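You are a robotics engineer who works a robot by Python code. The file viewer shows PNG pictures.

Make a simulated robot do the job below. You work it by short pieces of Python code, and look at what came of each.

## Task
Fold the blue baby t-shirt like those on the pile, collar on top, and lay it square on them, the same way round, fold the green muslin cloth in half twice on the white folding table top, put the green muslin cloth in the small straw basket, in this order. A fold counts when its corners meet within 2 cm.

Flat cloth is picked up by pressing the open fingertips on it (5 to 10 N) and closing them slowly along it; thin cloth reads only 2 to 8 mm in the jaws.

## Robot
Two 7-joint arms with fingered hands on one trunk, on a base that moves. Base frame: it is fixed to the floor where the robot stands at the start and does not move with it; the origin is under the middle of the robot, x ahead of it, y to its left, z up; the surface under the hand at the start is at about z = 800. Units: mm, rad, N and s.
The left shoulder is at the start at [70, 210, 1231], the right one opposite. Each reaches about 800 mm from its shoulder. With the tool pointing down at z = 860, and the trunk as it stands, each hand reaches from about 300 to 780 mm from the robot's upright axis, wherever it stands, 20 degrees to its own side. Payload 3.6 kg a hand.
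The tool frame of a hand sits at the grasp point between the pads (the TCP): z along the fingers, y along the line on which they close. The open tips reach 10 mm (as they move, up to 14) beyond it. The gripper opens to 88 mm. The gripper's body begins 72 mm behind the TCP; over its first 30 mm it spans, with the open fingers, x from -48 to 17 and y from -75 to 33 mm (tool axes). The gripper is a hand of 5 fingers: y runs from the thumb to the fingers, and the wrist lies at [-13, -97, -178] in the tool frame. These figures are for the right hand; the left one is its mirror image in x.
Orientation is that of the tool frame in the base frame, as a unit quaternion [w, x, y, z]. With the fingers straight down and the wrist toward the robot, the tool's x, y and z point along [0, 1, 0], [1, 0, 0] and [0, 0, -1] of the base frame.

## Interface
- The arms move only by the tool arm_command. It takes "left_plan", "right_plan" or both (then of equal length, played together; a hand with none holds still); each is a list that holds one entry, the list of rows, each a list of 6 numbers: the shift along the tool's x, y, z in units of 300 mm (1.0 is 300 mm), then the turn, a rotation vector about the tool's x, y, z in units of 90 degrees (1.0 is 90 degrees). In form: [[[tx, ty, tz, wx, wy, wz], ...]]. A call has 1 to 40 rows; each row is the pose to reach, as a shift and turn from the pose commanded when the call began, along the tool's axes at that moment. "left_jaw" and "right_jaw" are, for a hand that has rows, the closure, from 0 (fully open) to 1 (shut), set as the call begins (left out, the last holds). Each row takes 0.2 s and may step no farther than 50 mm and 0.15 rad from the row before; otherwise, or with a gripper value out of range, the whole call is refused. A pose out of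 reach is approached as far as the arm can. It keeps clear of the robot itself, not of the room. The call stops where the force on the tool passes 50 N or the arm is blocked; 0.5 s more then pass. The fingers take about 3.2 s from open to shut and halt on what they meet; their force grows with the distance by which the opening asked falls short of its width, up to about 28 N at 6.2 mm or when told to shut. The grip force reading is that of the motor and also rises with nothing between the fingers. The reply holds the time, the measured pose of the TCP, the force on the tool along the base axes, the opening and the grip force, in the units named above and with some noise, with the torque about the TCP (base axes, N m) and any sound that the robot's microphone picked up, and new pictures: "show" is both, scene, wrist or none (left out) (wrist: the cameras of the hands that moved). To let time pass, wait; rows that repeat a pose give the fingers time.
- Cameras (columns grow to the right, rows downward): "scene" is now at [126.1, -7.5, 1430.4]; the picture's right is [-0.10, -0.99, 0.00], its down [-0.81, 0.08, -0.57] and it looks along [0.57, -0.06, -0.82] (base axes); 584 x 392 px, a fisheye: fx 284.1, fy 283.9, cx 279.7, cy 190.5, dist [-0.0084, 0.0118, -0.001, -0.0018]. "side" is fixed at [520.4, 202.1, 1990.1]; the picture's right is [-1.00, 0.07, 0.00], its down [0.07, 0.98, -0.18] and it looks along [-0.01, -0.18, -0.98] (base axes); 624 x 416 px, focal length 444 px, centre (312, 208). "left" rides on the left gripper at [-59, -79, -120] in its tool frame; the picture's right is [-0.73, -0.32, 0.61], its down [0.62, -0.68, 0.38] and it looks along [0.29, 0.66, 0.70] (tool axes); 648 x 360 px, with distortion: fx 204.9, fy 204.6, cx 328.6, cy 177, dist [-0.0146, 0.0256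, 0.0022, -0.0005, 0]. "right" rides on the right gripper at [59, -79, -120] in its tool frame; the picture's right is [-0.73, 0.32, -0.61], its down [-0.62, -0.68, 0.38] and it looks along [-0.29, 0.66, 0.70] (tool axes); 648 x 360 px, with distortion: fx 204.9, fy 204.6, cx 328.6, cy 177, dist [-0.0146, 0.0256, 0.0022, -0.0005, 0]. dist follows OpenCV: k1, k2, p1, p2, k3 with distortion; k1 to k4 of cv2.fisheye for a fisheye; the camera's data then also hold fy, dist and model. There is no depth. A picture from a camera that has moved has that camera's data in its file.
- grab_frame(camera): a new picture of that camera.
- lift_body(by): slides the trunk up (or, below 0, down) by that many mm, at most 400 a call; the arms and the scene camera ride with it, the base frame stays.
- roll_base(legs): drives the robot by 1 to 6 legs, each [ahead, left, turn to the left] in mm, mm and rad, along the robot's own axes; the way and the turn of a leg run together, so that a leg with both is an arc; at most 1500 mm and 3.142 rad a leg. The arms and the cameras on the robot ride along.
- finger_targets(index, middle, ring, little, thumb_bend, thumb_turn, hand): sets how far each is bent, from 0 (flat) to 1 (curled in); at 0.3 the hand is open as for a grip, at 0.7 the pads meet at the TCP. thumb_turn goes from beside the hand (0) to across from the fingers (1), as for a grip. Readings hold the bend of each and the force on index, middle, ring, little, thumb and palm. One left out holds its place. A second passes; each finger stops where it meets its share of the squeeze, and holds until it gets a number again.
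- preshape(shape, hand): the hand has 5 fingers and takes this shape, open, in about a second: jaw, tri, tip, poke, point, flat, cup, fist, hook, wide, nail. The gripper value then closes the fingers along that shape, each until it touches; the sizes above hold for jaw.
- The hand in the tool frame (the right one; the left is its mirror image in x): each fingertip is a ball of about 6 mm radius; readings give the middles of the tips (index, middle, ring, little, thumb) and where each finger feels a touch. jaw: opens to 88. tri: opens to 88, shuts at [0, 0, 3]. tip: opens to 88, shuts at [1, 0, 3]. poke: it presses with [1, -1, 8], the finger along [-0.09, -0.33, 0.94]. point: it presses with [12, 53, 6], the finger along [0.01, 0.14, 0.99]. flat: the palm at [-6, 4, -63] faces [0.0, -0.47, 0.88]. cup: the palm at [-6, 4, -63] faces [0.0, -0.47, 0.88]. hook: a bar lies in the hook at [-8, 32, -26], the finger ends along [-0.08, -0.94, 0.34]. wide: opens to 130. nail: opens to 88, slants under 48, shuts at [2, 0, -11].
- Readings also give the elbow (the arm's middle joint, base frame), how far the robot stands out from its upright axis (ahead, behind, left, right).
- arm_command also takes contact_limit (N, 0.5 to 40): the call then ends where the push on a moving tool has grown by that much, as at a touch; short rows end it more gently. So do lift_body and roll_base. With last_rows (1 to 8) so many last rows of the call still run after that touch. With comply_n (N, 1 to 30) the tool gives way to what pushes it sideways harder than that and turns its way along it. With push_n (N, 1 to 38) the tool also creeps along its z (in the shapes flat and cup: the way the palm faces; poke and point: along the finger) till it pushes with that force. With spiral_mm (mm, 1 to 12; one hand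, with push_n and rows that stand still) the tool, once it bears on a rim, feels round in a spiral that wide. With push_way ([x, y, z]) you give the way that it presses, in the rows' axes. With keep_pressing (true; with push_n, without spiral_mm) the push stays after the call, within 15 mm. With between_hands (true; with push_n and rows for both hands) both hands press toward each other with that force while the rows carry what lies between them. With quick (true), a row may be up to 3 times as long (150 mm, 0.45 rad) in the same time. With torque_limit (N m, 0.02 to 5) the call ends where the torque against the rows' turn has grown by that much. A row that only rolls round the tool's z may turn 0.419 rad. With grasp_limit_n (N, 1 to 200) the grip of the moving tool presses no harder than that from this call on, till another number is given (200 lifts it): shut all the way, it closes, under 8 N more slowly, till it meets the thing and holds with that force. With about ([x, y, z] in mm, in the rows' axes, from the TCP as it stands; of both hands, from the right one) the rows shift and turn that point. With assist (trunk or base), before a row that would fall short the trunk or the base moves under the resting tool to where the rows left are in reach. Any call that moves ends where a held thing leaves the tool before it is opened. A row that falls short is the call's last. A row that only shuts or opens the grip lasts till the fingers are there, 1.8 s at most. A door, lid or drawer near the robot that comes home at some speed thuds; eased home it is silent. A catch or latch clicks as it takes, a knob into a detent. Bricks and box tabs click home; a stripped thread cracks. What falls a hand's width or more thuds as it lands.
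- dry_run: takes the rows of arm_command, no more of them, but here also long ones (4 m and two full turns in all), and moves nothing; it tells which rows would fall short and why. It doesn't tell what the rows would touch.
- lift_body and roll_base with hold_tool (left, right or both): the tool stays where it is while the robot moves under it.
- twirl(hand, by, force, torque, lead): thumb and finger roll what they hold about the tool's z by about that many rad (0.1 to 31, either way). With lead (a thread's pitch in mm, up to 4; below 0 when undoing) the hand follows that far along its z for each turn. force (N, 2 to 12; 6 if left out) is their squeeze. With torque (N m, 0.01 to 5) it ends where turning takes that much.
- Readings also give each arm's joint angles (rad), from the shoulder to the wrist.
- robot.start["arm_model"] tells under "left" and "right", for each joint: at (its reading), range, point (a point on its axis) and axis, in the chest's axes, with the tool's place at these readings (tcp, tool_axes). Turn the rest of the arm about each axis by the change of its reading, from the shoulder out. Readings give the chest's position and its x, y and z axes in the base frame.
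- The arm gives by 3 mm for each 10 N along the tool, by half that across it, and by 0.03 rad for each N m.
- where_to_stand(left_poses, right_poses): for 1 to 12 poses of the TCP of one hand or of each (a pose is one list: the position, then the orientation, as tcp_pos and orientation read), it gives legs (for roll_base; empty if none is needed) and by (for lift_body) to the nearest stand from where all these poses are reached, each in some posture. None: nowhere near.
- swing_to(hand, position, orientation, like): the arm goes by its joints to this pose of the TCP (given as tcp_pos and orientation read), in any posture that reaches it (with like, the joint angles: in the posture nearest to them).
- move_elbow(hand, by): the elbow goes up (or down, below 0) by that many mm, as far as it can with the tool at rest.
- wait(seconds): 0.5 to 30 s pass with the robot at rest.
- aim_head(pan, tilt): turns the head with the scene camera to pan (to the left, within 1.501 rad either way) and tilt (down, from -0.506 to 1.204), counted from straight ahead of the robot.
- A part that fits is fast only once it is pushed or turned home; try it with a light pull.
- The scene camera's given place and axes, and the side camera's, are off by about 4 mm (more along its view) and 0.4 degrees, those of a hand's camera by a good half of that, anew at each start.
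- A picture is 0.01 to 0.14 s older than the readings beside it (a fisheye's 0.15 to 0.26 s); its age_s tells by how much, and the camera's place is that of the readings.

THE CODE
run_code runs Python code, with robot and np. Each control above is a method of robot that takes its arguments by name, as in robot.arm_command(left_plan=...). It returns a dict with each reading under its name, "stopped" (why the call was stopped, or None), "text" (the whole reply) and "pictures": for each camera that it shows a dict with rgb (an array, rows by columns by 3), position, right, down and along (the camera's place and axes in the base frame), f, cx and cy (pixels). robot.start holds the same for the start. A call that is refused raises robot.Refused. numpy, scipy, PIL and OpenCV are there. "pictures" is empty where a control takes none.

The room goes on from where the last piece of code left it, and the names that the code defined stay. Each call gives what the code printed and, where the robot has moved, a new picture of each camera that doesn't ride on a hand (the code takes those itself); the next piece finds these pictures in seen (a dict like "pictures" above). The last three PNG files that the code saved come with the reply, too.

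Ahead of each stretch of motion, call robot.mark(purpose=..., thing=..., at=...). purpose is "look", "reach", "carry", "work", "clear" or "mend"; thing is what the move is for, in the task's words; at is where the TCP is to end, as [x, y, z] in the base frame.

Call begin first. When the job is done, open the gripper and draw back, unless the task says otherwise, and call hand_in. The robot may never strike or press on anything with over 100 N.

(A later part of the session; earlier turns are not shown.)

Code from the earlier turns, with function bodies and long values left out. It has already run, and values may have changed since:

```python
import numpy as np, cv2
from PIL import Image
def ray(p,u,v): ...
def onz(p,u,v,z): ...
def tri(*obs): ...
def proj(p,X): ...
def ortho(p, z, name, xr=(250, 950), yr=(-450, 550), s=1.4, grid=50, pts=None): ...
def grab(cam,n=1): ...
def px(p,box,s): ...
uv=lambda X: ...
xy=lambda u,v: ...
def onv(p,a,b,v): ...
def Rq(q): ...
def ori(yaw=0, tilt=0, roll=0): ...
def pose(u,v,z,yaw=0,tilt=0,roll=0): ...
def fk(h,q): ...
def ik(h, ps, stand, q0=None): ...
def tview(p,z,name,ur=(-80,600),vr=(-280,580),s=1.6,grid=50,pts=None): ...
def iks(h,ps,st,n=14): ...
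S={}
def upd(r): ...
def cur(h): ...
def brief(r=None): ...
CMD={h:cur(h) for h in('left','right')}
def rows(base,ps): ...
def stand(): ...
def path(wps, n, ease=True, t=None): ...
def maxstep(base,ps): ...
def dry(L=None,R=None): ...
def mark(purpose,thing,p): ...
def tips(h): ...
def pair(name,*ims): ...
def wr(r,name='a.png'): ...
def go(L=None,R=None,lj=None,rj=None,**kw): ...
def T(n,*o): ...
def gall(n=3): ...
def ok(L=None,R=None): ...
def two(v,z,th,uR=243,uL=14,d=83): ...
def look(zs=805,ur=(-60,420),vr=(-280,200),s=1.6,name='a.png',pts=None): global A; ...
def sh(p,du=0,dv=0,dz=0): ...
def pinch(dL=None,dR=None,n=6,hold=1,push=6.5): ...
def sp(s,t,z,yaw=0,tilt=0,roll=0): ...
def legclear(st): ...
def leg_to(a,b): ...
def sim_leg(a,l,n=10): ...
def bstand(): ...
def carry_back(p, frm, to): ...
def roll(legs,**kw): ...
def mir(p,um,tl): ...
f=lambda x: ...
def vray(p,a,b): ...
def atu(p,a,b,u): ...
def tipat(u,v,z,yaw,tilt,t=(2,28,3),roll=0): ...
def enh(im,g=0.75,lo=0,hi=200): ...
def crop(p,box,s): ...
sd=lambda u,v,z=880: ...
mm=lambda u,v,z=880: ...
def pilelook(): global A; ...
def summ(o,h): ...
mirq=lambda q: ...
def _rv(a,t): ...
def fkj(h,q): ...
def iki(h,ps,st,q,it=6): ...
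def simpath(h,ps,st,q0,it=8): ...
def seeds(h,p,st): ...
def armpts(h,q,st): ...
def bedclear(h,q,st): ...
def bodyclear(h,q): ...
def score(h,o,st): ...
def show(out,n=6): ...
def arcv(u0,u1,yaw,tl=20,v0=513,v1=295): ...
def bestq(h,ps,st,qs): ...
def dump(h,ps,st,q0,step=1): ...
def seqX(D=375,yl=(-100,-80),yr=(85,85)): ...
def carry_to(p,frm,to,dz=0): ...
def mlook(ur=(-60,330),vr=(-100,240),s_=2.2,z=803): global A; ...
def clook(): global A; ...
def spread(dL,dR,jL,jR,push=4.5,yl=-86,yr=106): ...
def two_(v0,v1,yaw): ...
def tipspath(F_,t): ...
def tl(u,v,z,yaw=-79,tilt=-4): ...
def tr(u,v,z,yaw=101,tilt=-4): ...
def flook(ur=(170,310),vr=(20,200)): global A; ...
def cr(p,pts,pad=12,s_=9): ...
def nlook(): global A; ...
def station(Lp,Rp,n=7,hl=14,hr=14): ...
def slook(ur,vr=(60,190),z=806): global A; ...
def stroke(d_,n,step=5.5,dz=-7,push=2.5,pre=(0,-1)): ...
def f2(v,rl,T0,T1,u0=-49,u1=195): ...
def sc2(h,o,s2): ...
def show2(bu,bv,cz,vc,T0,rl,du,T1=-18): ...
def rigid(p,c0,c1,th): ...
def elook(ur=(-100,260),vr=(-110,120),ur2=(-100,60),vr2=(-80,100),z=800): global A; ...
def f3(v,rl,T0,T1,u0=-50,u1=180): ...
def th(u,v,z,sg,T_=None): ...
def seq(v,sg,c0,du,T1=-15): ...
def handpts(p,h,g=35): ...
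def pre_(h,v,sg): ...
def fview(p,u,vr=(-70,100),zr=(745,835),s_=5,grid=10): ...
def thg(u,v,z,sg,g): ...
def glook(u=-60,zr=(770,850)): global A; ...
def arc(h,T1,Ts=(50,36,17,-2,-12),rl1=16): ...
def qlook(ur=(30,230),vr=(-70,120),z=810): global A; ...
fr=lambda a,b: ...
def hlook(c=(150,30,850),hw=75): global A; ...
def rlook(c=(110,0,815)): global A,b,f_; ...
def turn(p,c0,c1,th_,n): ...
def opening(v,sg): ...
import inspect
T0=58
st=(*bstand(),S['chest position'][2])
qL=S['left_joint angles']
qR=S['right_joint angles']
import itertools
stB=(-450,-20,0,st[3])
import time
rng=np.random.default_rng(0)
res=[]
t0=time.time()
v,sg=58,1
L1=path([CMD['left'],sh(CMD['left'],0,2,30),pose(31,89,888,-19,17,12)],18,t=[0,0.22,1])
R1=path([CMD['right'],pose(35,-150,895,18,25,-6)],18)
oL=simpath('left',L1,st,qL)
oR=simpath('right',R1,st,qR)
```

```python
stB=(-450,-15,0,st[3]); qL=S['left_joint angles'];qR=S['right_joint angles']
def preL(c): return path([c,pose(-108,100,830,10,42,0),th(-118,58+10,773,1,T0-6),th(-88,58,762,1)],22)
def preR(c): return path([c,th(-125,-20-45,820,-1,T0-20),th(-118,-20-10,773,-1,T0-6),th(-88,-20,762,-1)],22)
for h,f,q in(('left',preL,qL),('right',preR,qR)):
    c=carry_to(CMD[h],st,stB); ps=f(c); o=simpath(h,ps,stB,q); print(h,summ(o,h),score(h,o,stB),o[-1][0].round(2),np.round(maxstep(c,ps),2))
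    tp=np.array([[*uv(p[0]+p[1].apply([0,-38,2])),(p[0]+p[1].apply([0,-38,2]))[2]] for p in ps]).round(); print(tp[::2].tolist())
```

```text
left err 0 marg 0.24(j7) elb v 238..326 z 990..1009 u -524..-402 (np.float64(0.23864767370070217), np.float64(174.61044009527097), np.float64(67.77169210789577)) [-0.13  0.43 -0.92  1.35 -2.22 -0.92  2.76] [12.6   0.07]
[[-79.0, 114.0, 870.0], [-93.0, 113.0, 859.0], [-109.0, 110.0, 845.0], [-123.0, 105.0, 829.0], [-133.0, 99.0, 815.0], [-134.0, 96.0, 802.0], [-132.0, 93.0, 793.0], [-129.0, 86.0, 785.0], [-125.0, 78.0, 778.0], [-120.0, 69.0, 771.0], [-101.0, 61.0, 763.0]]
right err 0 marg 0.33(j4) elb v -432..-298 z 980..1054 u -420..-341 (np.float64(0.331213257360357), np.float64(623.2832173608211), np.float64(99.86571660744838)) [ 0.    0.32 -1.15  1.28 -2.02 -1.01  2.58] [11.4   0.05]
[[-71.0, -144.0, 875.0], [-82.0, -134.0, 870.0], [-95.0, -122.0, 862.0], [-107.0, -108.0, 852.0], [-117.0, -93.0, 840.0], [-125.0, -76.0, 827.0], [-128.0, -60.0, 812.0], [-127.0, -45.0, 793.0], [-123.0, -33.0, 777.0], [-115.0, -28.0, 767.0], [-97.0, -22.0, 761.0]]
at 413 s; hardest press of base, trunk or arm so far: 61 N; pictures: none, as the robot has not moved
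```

```python
mark('mend','green muslin cloth',th(-88,58,762,1))
r=roll([leg_to(bstand(),np.array([-450,-15,0]))])
L=preL(CMD['left']);R=preR(CMD['right'])
if ok(L,R):
    go(L,R,0.3,0.3); print(tips('left'),tips('right'))
    A=gall(8)
    pair('a.png',enh(crop(A['left'],(240,60,520,340),3),0.7,10,220),enh(crop(A['right'],(128,60,408,340),3),0.75,10,220))
    pair('b.png',fview(A['left'],-53,(-70,110),(745,845),4),fview(A['right'],-53,(-70,110),(745,845),4))
    pair('c.png',enh(tview(A['scene'],803,None,(-130,130),(-110,130),2.8,grid=25),0.9,0,230),enh(tview(A['side'],803,None,(-130,130),(-110,130),2.8,grid=25),0.9,0,230))
```

```text
stopped: None clock 414.4
left [-40.7 101.8] 885.6 yaw -15 w 31.8 gf 0.1 F [0.6, -0.5, -0.8] ff [0.0, 0.0, 0.0, 0.0, 0.0, 0.0] q [-0.14, 0.51, -0.64, 2.2, -0.34, -1.01, 0.57] elb [-395.3  329.5] 1003.0
right [ -35.5 -137.4] 894.6 yaw 15 w 61.0 gf 0.1 F [0.1, -0.2, -0.7] ff [0.1, 0.0, 0.0, 0.0, 0.0, 0.1] q [0.13, 0.82, -1.0, 2.19, -0.49, -0.95, 1.16] elb [-336.3 -434.1] 1056.0
[-450.7  -16.6   -0.3]
['hardest press of base, trunk or arm so far: 61 N', 'stops so far: 1']
stopped: None clock 419.9
left [-72.   59.2] 793.4 yaw -19 w 61.8 gf 0.0 F [0.3, -1.0, -0.9] ff [0.0, 0.0, 0.0, 0.1, 0.1, 0.0] q [-0.13, 0.44, -0.94, 1.37, -2.2, -0.93, 2.75] elb [-399.4  304.8] 992.0
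right [-71.5 -20.9] 792.8 yaw 19 w 61.0 gf 0.1 F [-0.6, 0.5, 0.7] ff [0.0, 0.1, 0.1, 0.0, 0.1, 0.0] q [0.0, 0.32, -1.16, 1.28, -2.02, -1.03, 2.58] elb [-368.2 -298.9] 980.0
[[-50.6  53.  824. ]
 [-46.8  66.9 820.3]
 [-45.   80.4 820.6]
 [-50.   97.  821.8]
 [-89.6  58.7 761.1]] [[-51.2 -15.  822.5]
 [-46.1 -28.1 820.5]
 [-44.4 -42.4 819.9]
 [-49.  -58.4 823.3]
 [-88.9 -20.7 760.7]]
at 420 s; hardest press of base, trunk or arm so far: 61 N; pictures: scene, side, a.png, b.png, c.png
```

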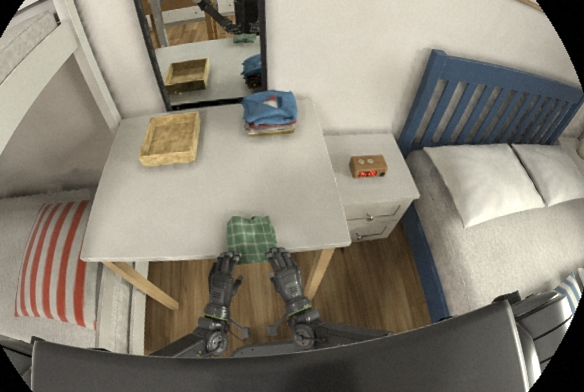

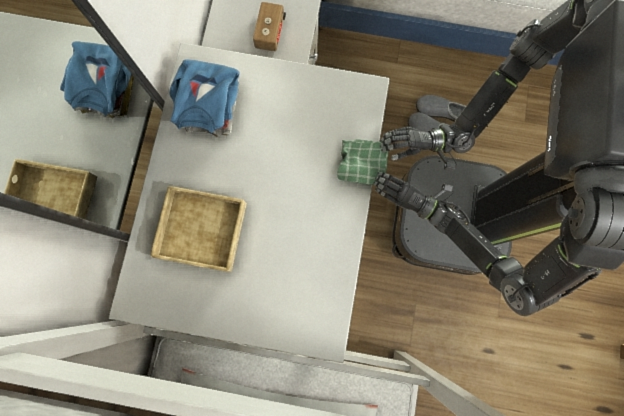

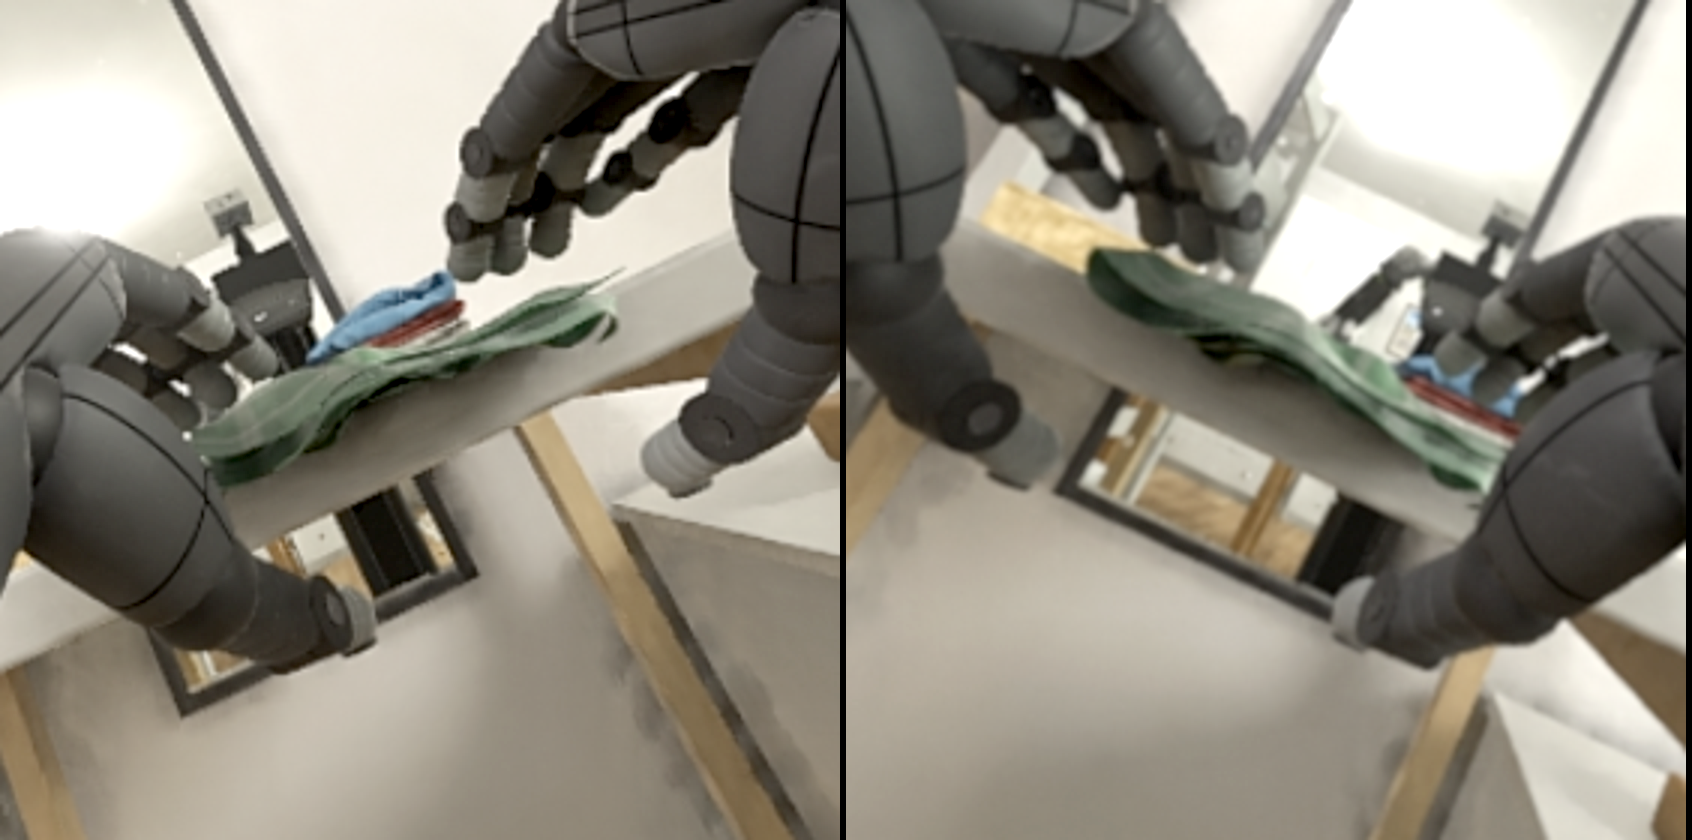

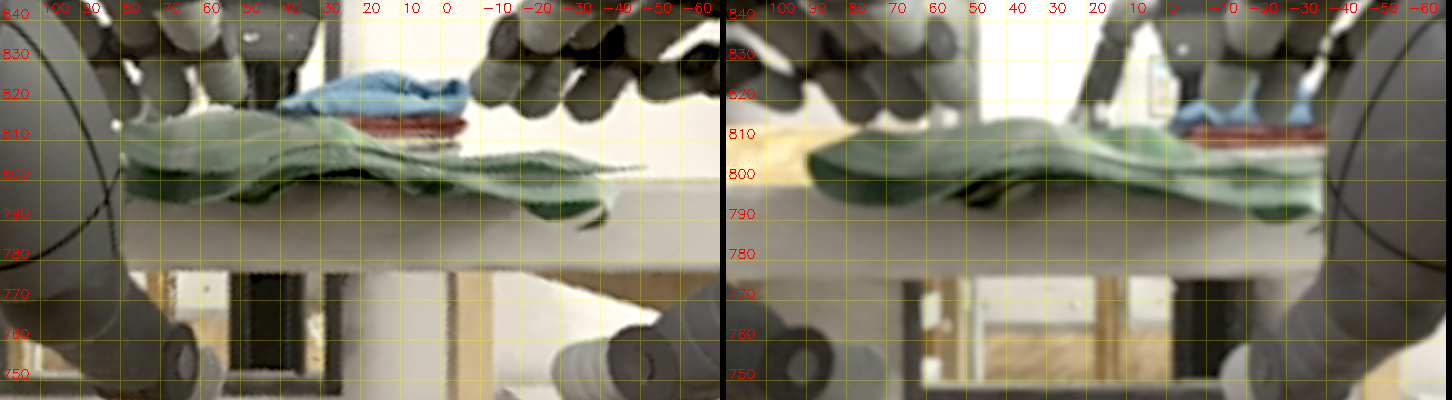

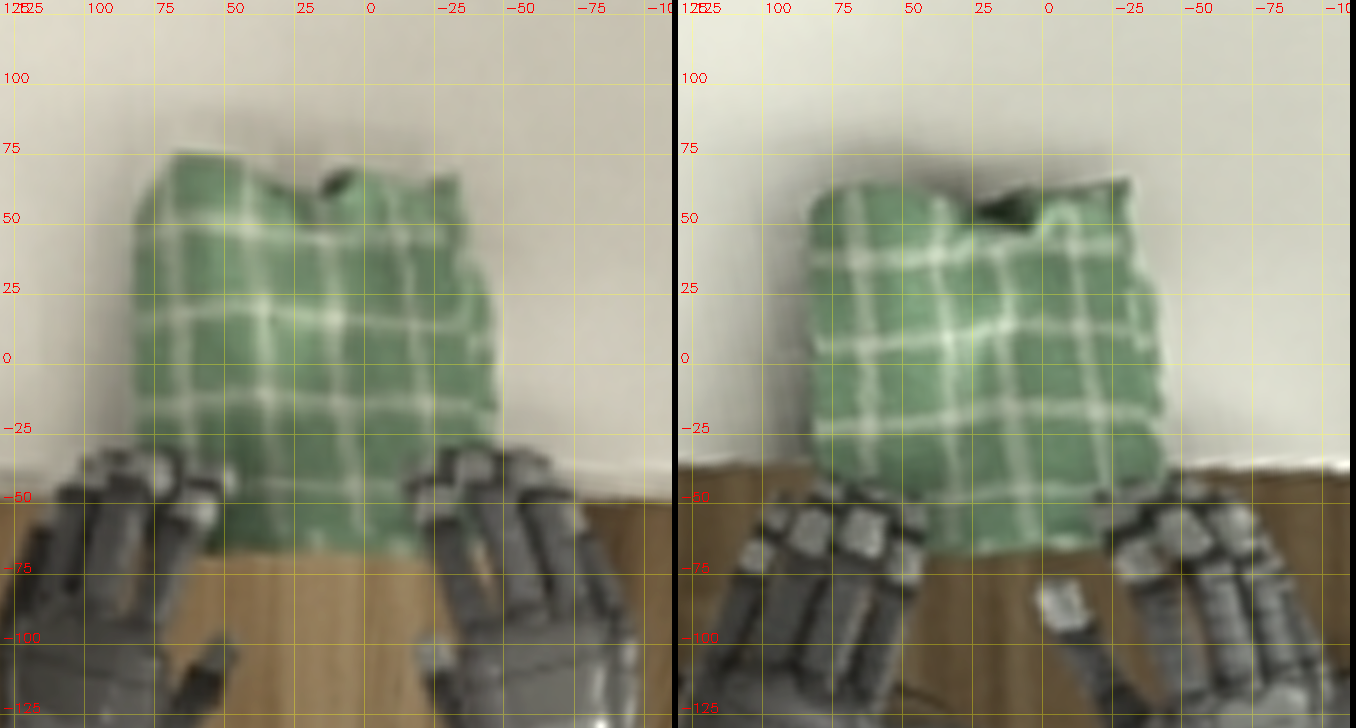

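```python
A=gall(12)
bl=(295,135,455,235); br=(198,130,358,235)
Image.fromarray(enh(crop(A['left'],bl,9),0.55,5,200)).save('a.png')
Image.fromarray(enh(crop(A['right'],br,9),0.55,5,200)).save('b.png')
fl=px(A['left'],bl,9); fr=px(A['right'],br,9)
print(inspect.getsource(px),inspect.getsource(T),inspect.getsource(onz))
```

```text
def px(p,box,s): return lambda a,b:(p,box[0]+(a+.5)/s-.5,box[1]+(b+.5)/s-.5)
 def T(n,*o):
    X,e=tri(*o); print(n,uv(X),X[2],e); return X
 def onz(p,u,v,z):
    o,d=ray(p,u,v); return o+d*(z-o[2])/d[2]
at 420 s; hardest press of base, trunk or arm so far: 61 N; pictures: a.png, b.png
```

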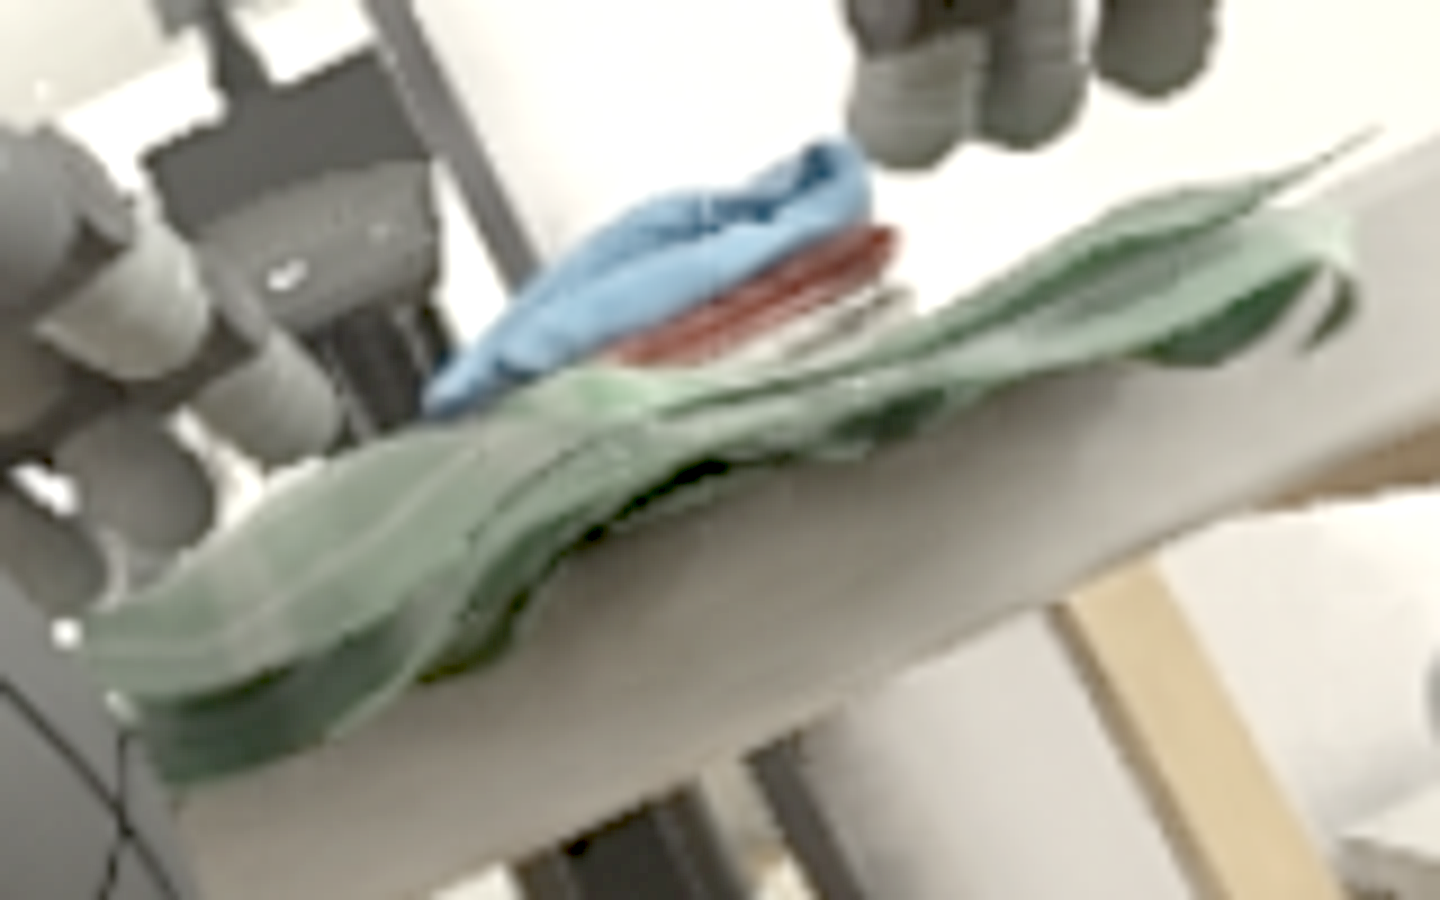

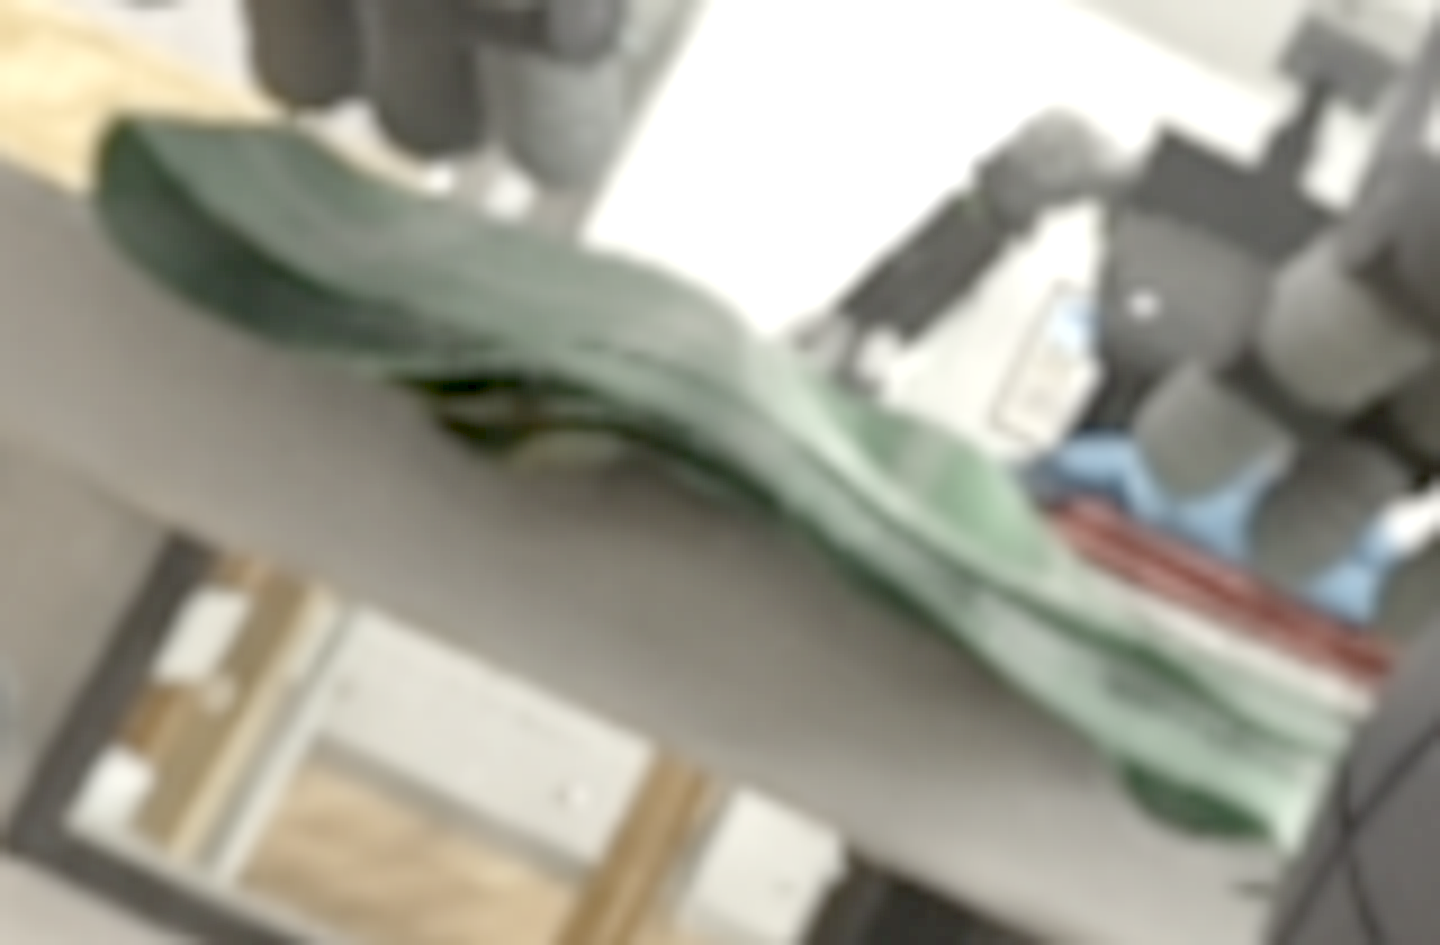

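```python
T('dark right',fl(1215,365),fr(1200,835))
T('dark right left end',fl(1140,355),fr(1125,765))
T('lip tip',fl(1303,350),fr(1235,887))
T('bottom left',fl(470,675),fr(490,460))
T('bottom left end',fl(420,690),fr(430,405))
T('loop bottom',fl(180,785),fr(130,255))
T('edge mid',fl(640,420),fr(830,470))
for h in('left','right'): print(h,uv(A[h]['position']),A[h]['position'][2])
```

```text
dark right [-41.8 -31.8] 789.6 [0.0, 0.0]
dark right left end [-52.3 -21.5] 793.3 [0.6, 0.6]
lip tip [-50.8 -35.7] 787.3 [0.4, 0.4]
bottom left [-38.8  48.1] 793.0 [0.6, 0.6]
bottom left end [-47.   53.1] 794.7 [0.1, 0.1]
loop bottom [-65.8  75.1] 795.9 [0.5, 0.5]
edge mid [-26.7  19.3] 808.5 [1.6, 1.6]
left [-227.7   49.7] 797.6
right [-226.3  -10.3] 795.3
at 420 s; hardest press of base, trunk or arm so far: 61 N; pictures: none, as the robot has not moved
```

```python
VL,VR=64,-14
L=path([CMD['left'],thg(-68,VL,769,1,37),thg(-59,VL,787,1,37)],6); R=path([CMD['right'],thg(-68,VR,769,-1,37),thg(-58,VR,787,-1,37)],6)
if ok(L,R):
    mark('mend','green muslin cloth',L[-1]); go(L,R,0.3,0.3); print(tips('left'),tips('right'))
    A=gall(8)
    pair('a.png',enh(crop(A['left'],(260,100,460,300),4),0.6,5,210),enh(crop(A['right'],(188,100,388,300),4),0.6,5,210))
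    pair('b.png',fview(A['left'],-58,(-70,110),(755,845),4),fview(A['right'],-58,(-70,110),(755,845),4))
```

```text
['hardest press of base, trunk or arm so far: 61 N', 'stops so far: 1']
stopped: None clock 421.5
left [-41.8  65.1] 819.6 yaw -19 w 61.8 gf 0.0 F [0.1, -1.0, -0.9] ff [0.1, 0.0, 0.0, 0.1, 0.0, 0.0] q [-0.12, 0.47, -0.88, 1.47, -2.17, -0.82, 2.72] elb [-393.4  313.5] 996.0
right [-40.8 -15.4] 819.0 yaw 19 w 61.0 gf 0.0 F [0.1, 0.8, 0.1] ff [0.0, 0.0, 0.1, 0.0, 0.0, 0.1] q [0.04, 0.34, -1.12, 1.37, -1.96, -0.93, 2.5] elb [-356.8 -303.2] 982.0
[[-20.3  58.9 850.1]
 [-16.6  72.8 846.4]
 [-14.7  86.2 846.7]
 [-19.7 102.8 847.9]
 [-59.5  64.6 787.4]] [[-20.5  -9.5 848.6]
 [-15.4 -22.6 846.7]
 [-13.7 -37.  846.1]
 [-18.3 -52.9 849.5]
 [-58.2 -15.3 786.9]]
at 421 s; hardest press of base, trunk or arm so far: 61 N; pictures: scene, side, a.png, b.png
```

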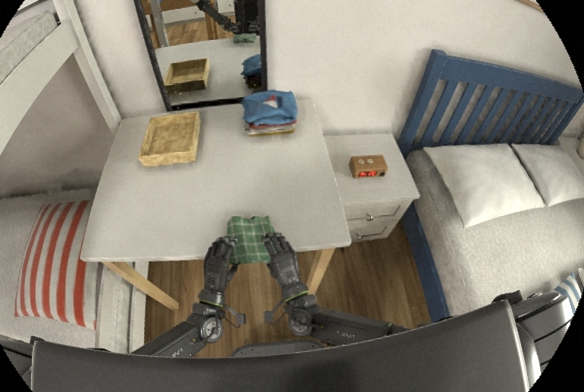

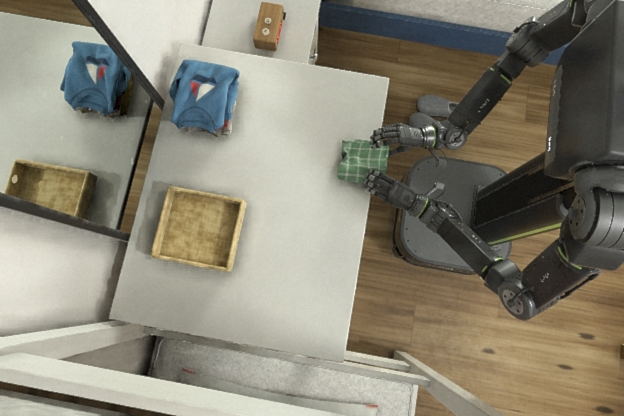

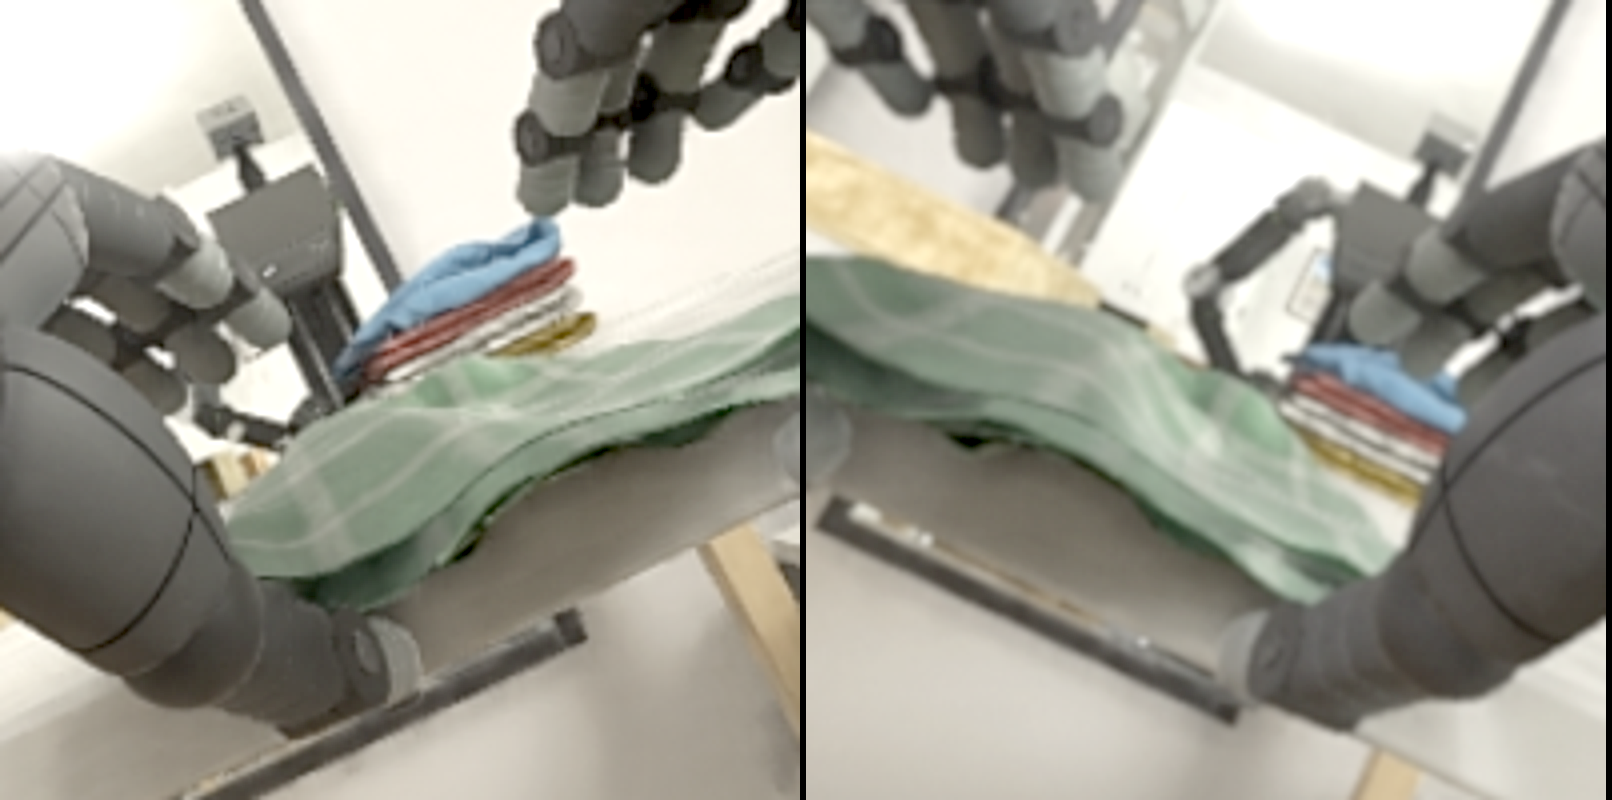

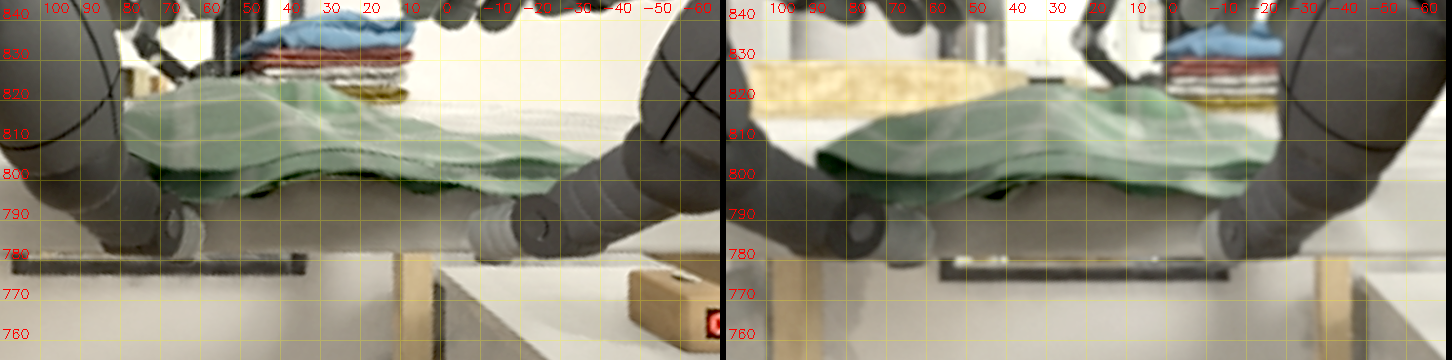

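```python
L=path([CMD['left'],sh(CMD['left'],-10.5,0,-9)],11,ease=False); R=path([CMD['right'],sh(CMD['right'],-11.5,0,-9)],11,ease=False)
L+=[L[-1]]*2; R+=[R[-1]]*2
if ok(L,R):
    go(L,R,1,1,grasp_limit_n=10); print(tips('left'),tips('right'))
    A=gall(8)
    pair('a.png',enh(crop(A['left'],(280,110,500,310),4),0.6,5,210),enh(crop(A['right'],(148,110,368,310),4),0.6,5,210))
    pair('b.png',fview(A['left'],-58,(-70,110),(765,845),4),fview(A['right'],-58,(-70,110),(765,845),4))
```

```text
['hardest press of base, trunk or arm so far: 61 N', 'stops so far: 1']
stopped: None clock 424.7
left [-52.4  65.6] 810.9 yaw -19 w 0.0 gf 9.6 F [0.2, -1.7, -0.2] ff [0.0, 0.1, 0.0, 0.1, 0.1, 0.0] q [-0.13, 0.47, -0.9, 1.44, -2.18, -0.86, 2.74] elb [-396.3  312.8] 995.0
right [-52.2 -15.4] 810.0 yaw 19 w 0.0 gf 10.5 F [-0.9, 1.0, 1.7] ff [0.0, 0.0, 0.0, 0.0, 0.0, 0.0] q [0.02, 0.33, -1.14, 1.34, -1.98, -0.97, 2.52] elb [-360.5 -301. ] 981.0
[[-51.2  57.6 811.8]
 [-45.6  72.2 807.4]
 [-44.7  86.2 805. ]
 [-48.6 103.3 808.6]
 [-53.7  64.9 803.9]] [[-48.8 -10.  811.9]
 [-46.8 -21.7 806.2]
 [-45.8 -37.2 803.6]
 [-49.5 -51.8 808.5]
 [-54.9 -14.3 801.8]]
at 425 s; hardest press of base, trunk or arm so far: 61 N; pictures: scene, side, a.png, b.png
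```

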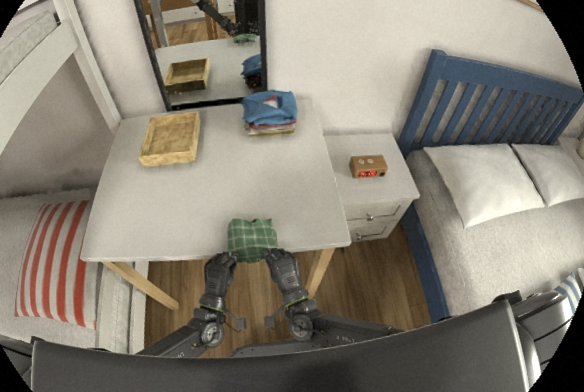

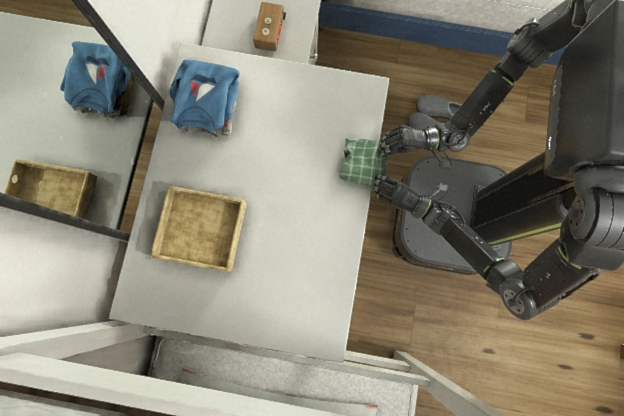

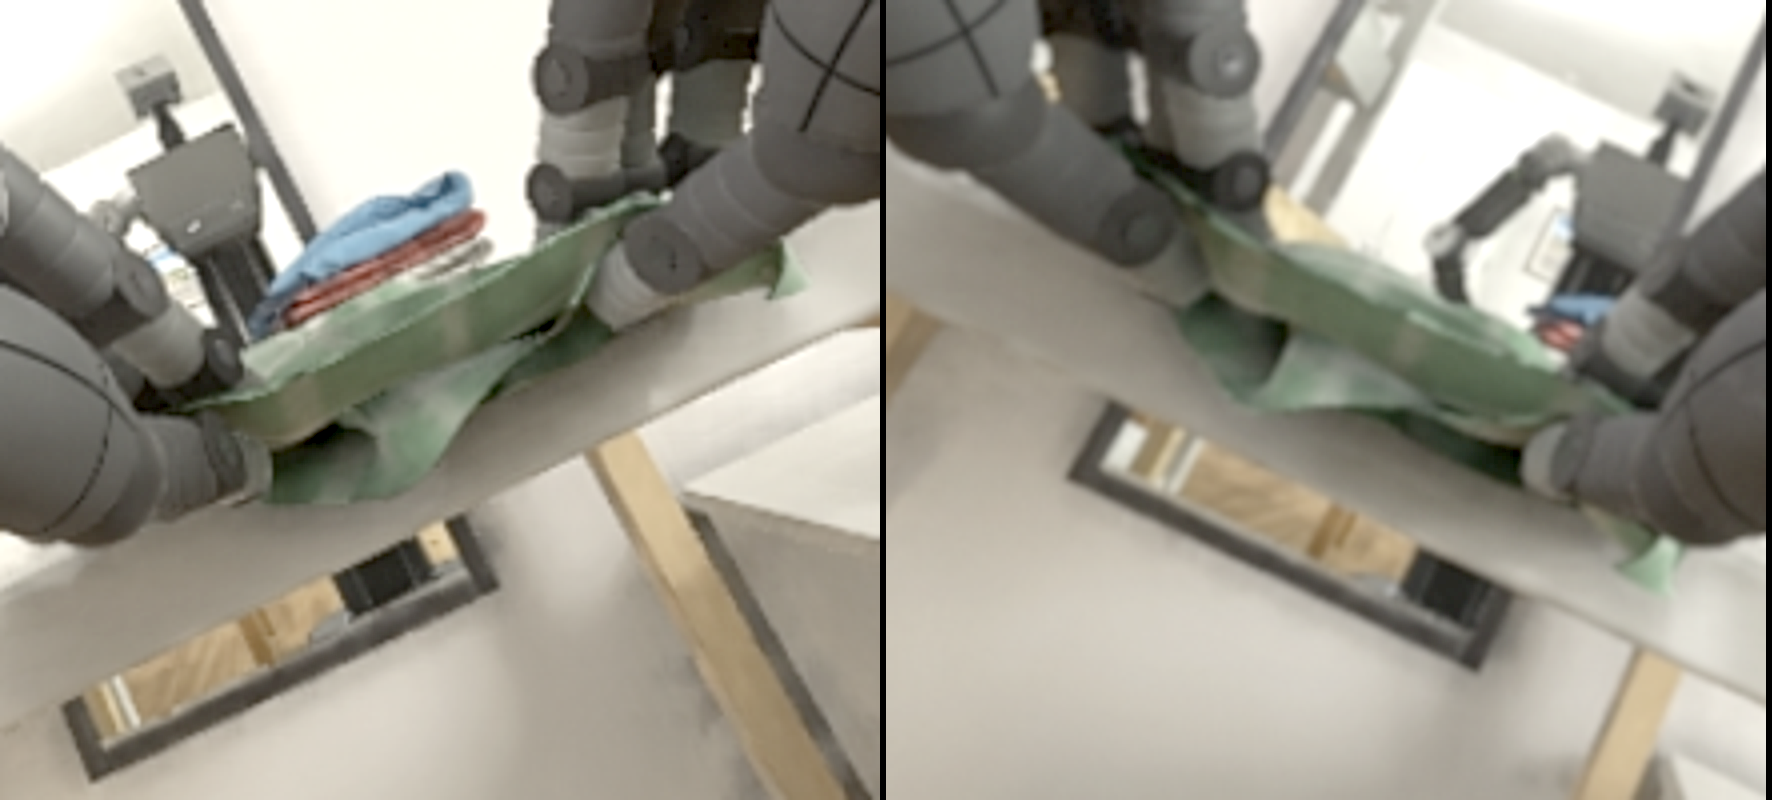

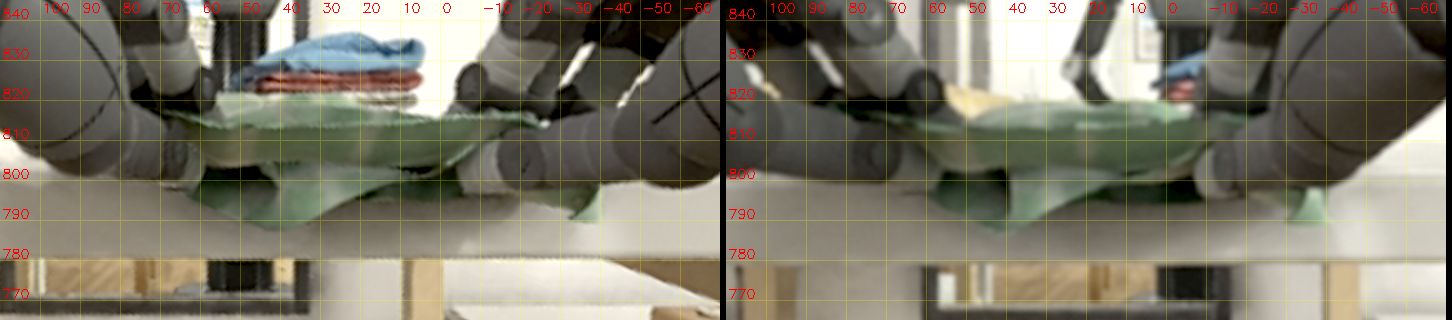

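```python
st=(*bstand(),S['chest position'][2]); qL=S['left_joint angles'];qR=S['right_joint angles']
def lift1(h,v,sg): return path([CMD[h],pose(-46,v,850,0,52,-sg*22),pose(-20,v+sg*0.5,895,0,42,-sg*21),pose(20,v+sg*1,922,0,32,-sg*20)],14)
VL=uv(CMD['left'][0])[1]; VR=uv(CMD['right'][0])[1]; print(VL,VR)
L=lift1('left',VL,1);R=lift1('right',VR,-1)
for h,ps,q in(('left',L,qL),('right',R,qR)):
    o=simpath(h,ps,st,q); print(h,summ(o,h),score(h,o,st),o[-1][0].round(2))
if ok(L,R):
    mark('mend','green muslin cloth',L[-1]); go(L,R)
    A=gall(8)
    pair('a.png',enh(crop(A['left'],(260,100,560,360),3),0.7,5,210),enh(crop(A['right'],(88,100,388,360),3),0.7,5,210))
    pair('b.png',enh(tview(A['left'],803,None,(-80,110),(-70,110),4,grid=10),0.8,10,220),enh(tview(A['right'],803,None,(-80,110),(-70,110),4,grid=10),0.85,10,220))
```

```text
64.7 -14.7
left err 0 marg 0.29(j7) elb v 290..350 z 995..1016 u -451..-351 (np.float64(0.29387026586593645), np.float64(151.45055727717545), np.float64(113.02442759399747)) [ 0.03  0.6  -0.73  2.04 -0.48 -0.67  1.32]
right err 0 marg 0.49(j6) elb v -320..-304 z 982..991 u -393..-327 (0.35, np.float64(619.1238399748438), np.float64(105.49014736343688)) [ 0.13  0.38 -0.89  1.94 -0.58 -0.8   1.3 ]
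['hardest press of base, trunk or arm so far: 61 N', 'stops so far: 1']
stopped: None clock 428.0
left [18.5 66.3] 922.0 yaw -11 w 0.0 gf 9.8 F [-0.2, -1.8, -0.6] ff [0.0, 0.0, 0.0, 0.0, 0.0, 0.1] q [0.0, 0.59, -0.71, 2.06, -0.5, -0.66, 1.32] elb [-356.8  348.5] 1013.0
right [ 18.5 -15.4] 921.7 yaw 11 w 0.0 gf 10.5 F [0.8, 0.7, 0.0] ff [0.0, 0.1, 0.0, 0.1, 0.0, 0.1] q [0.12, 0.39, -0.89, 1.97, -0.61, -0.8, 1.31] elb [-328.4 -321.8] 991.0
at 428 s; hardest press of base, trunk or arm so far: 61 N; pictures: scene, side, a.png, b.png
```

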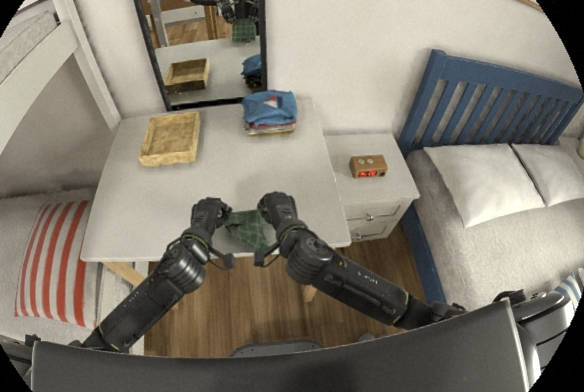

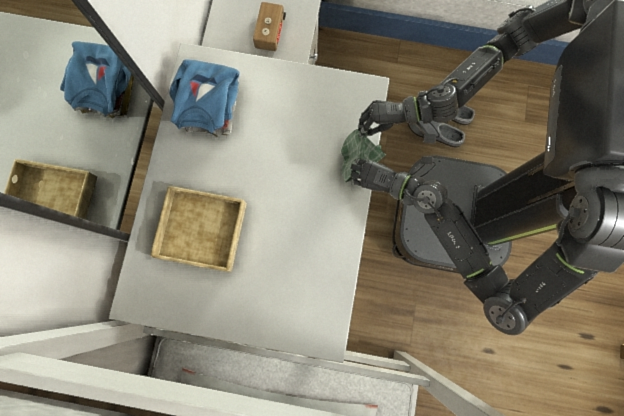

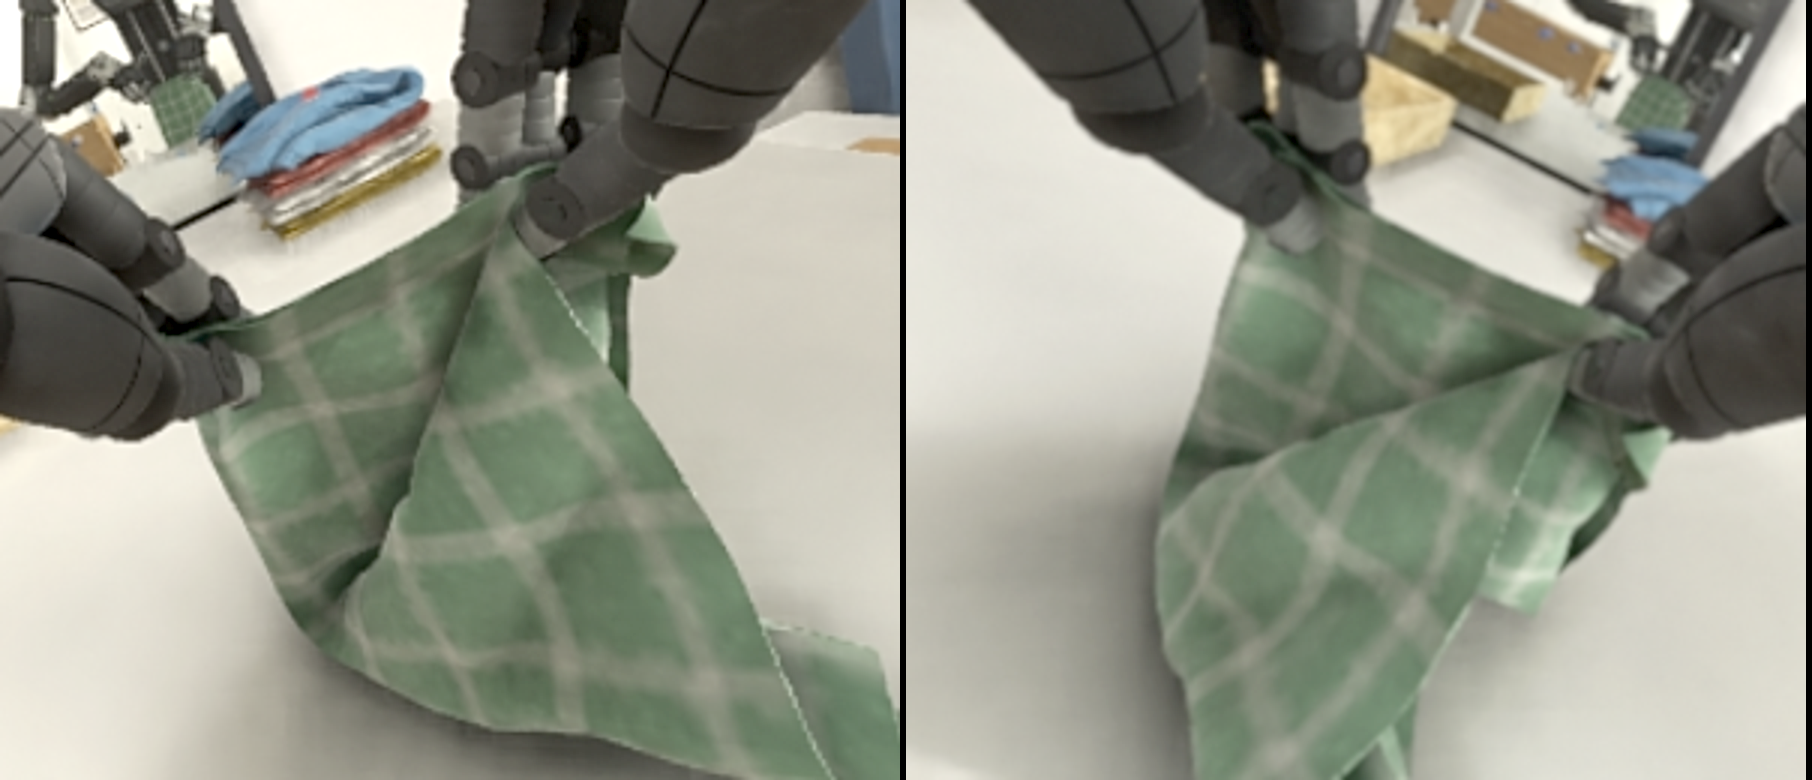

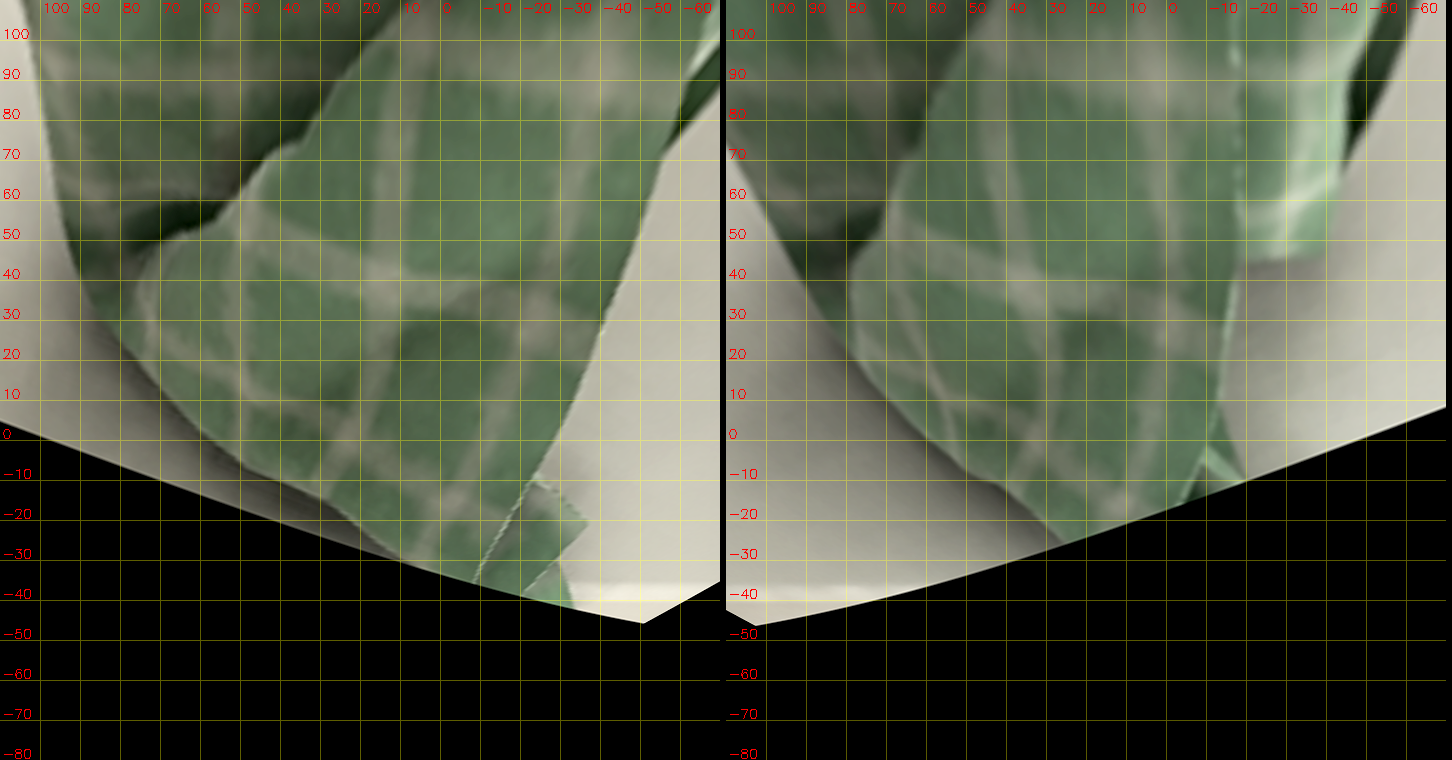

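```python
A=gall(10)
Image.fromarray(enh(crop(A['left'],(200,60,648,360),3),0.7,5,210)).save('a.png')
Image.fromarray(enh(crop(A['right'],(0,60,448,360),3),0.7,5,210)).save('b.png')
pair('c.png',enh(crop(A['scene'],(205,185,295,275),9),0.7,5,220),enh(crop(A['side'],(320,110,410,200),9),0.7,5,220))
```

```text
at 428 s; hardest press of base, trunk or arm so far: 61 N; pictures: a.png, b.png, c.png
```

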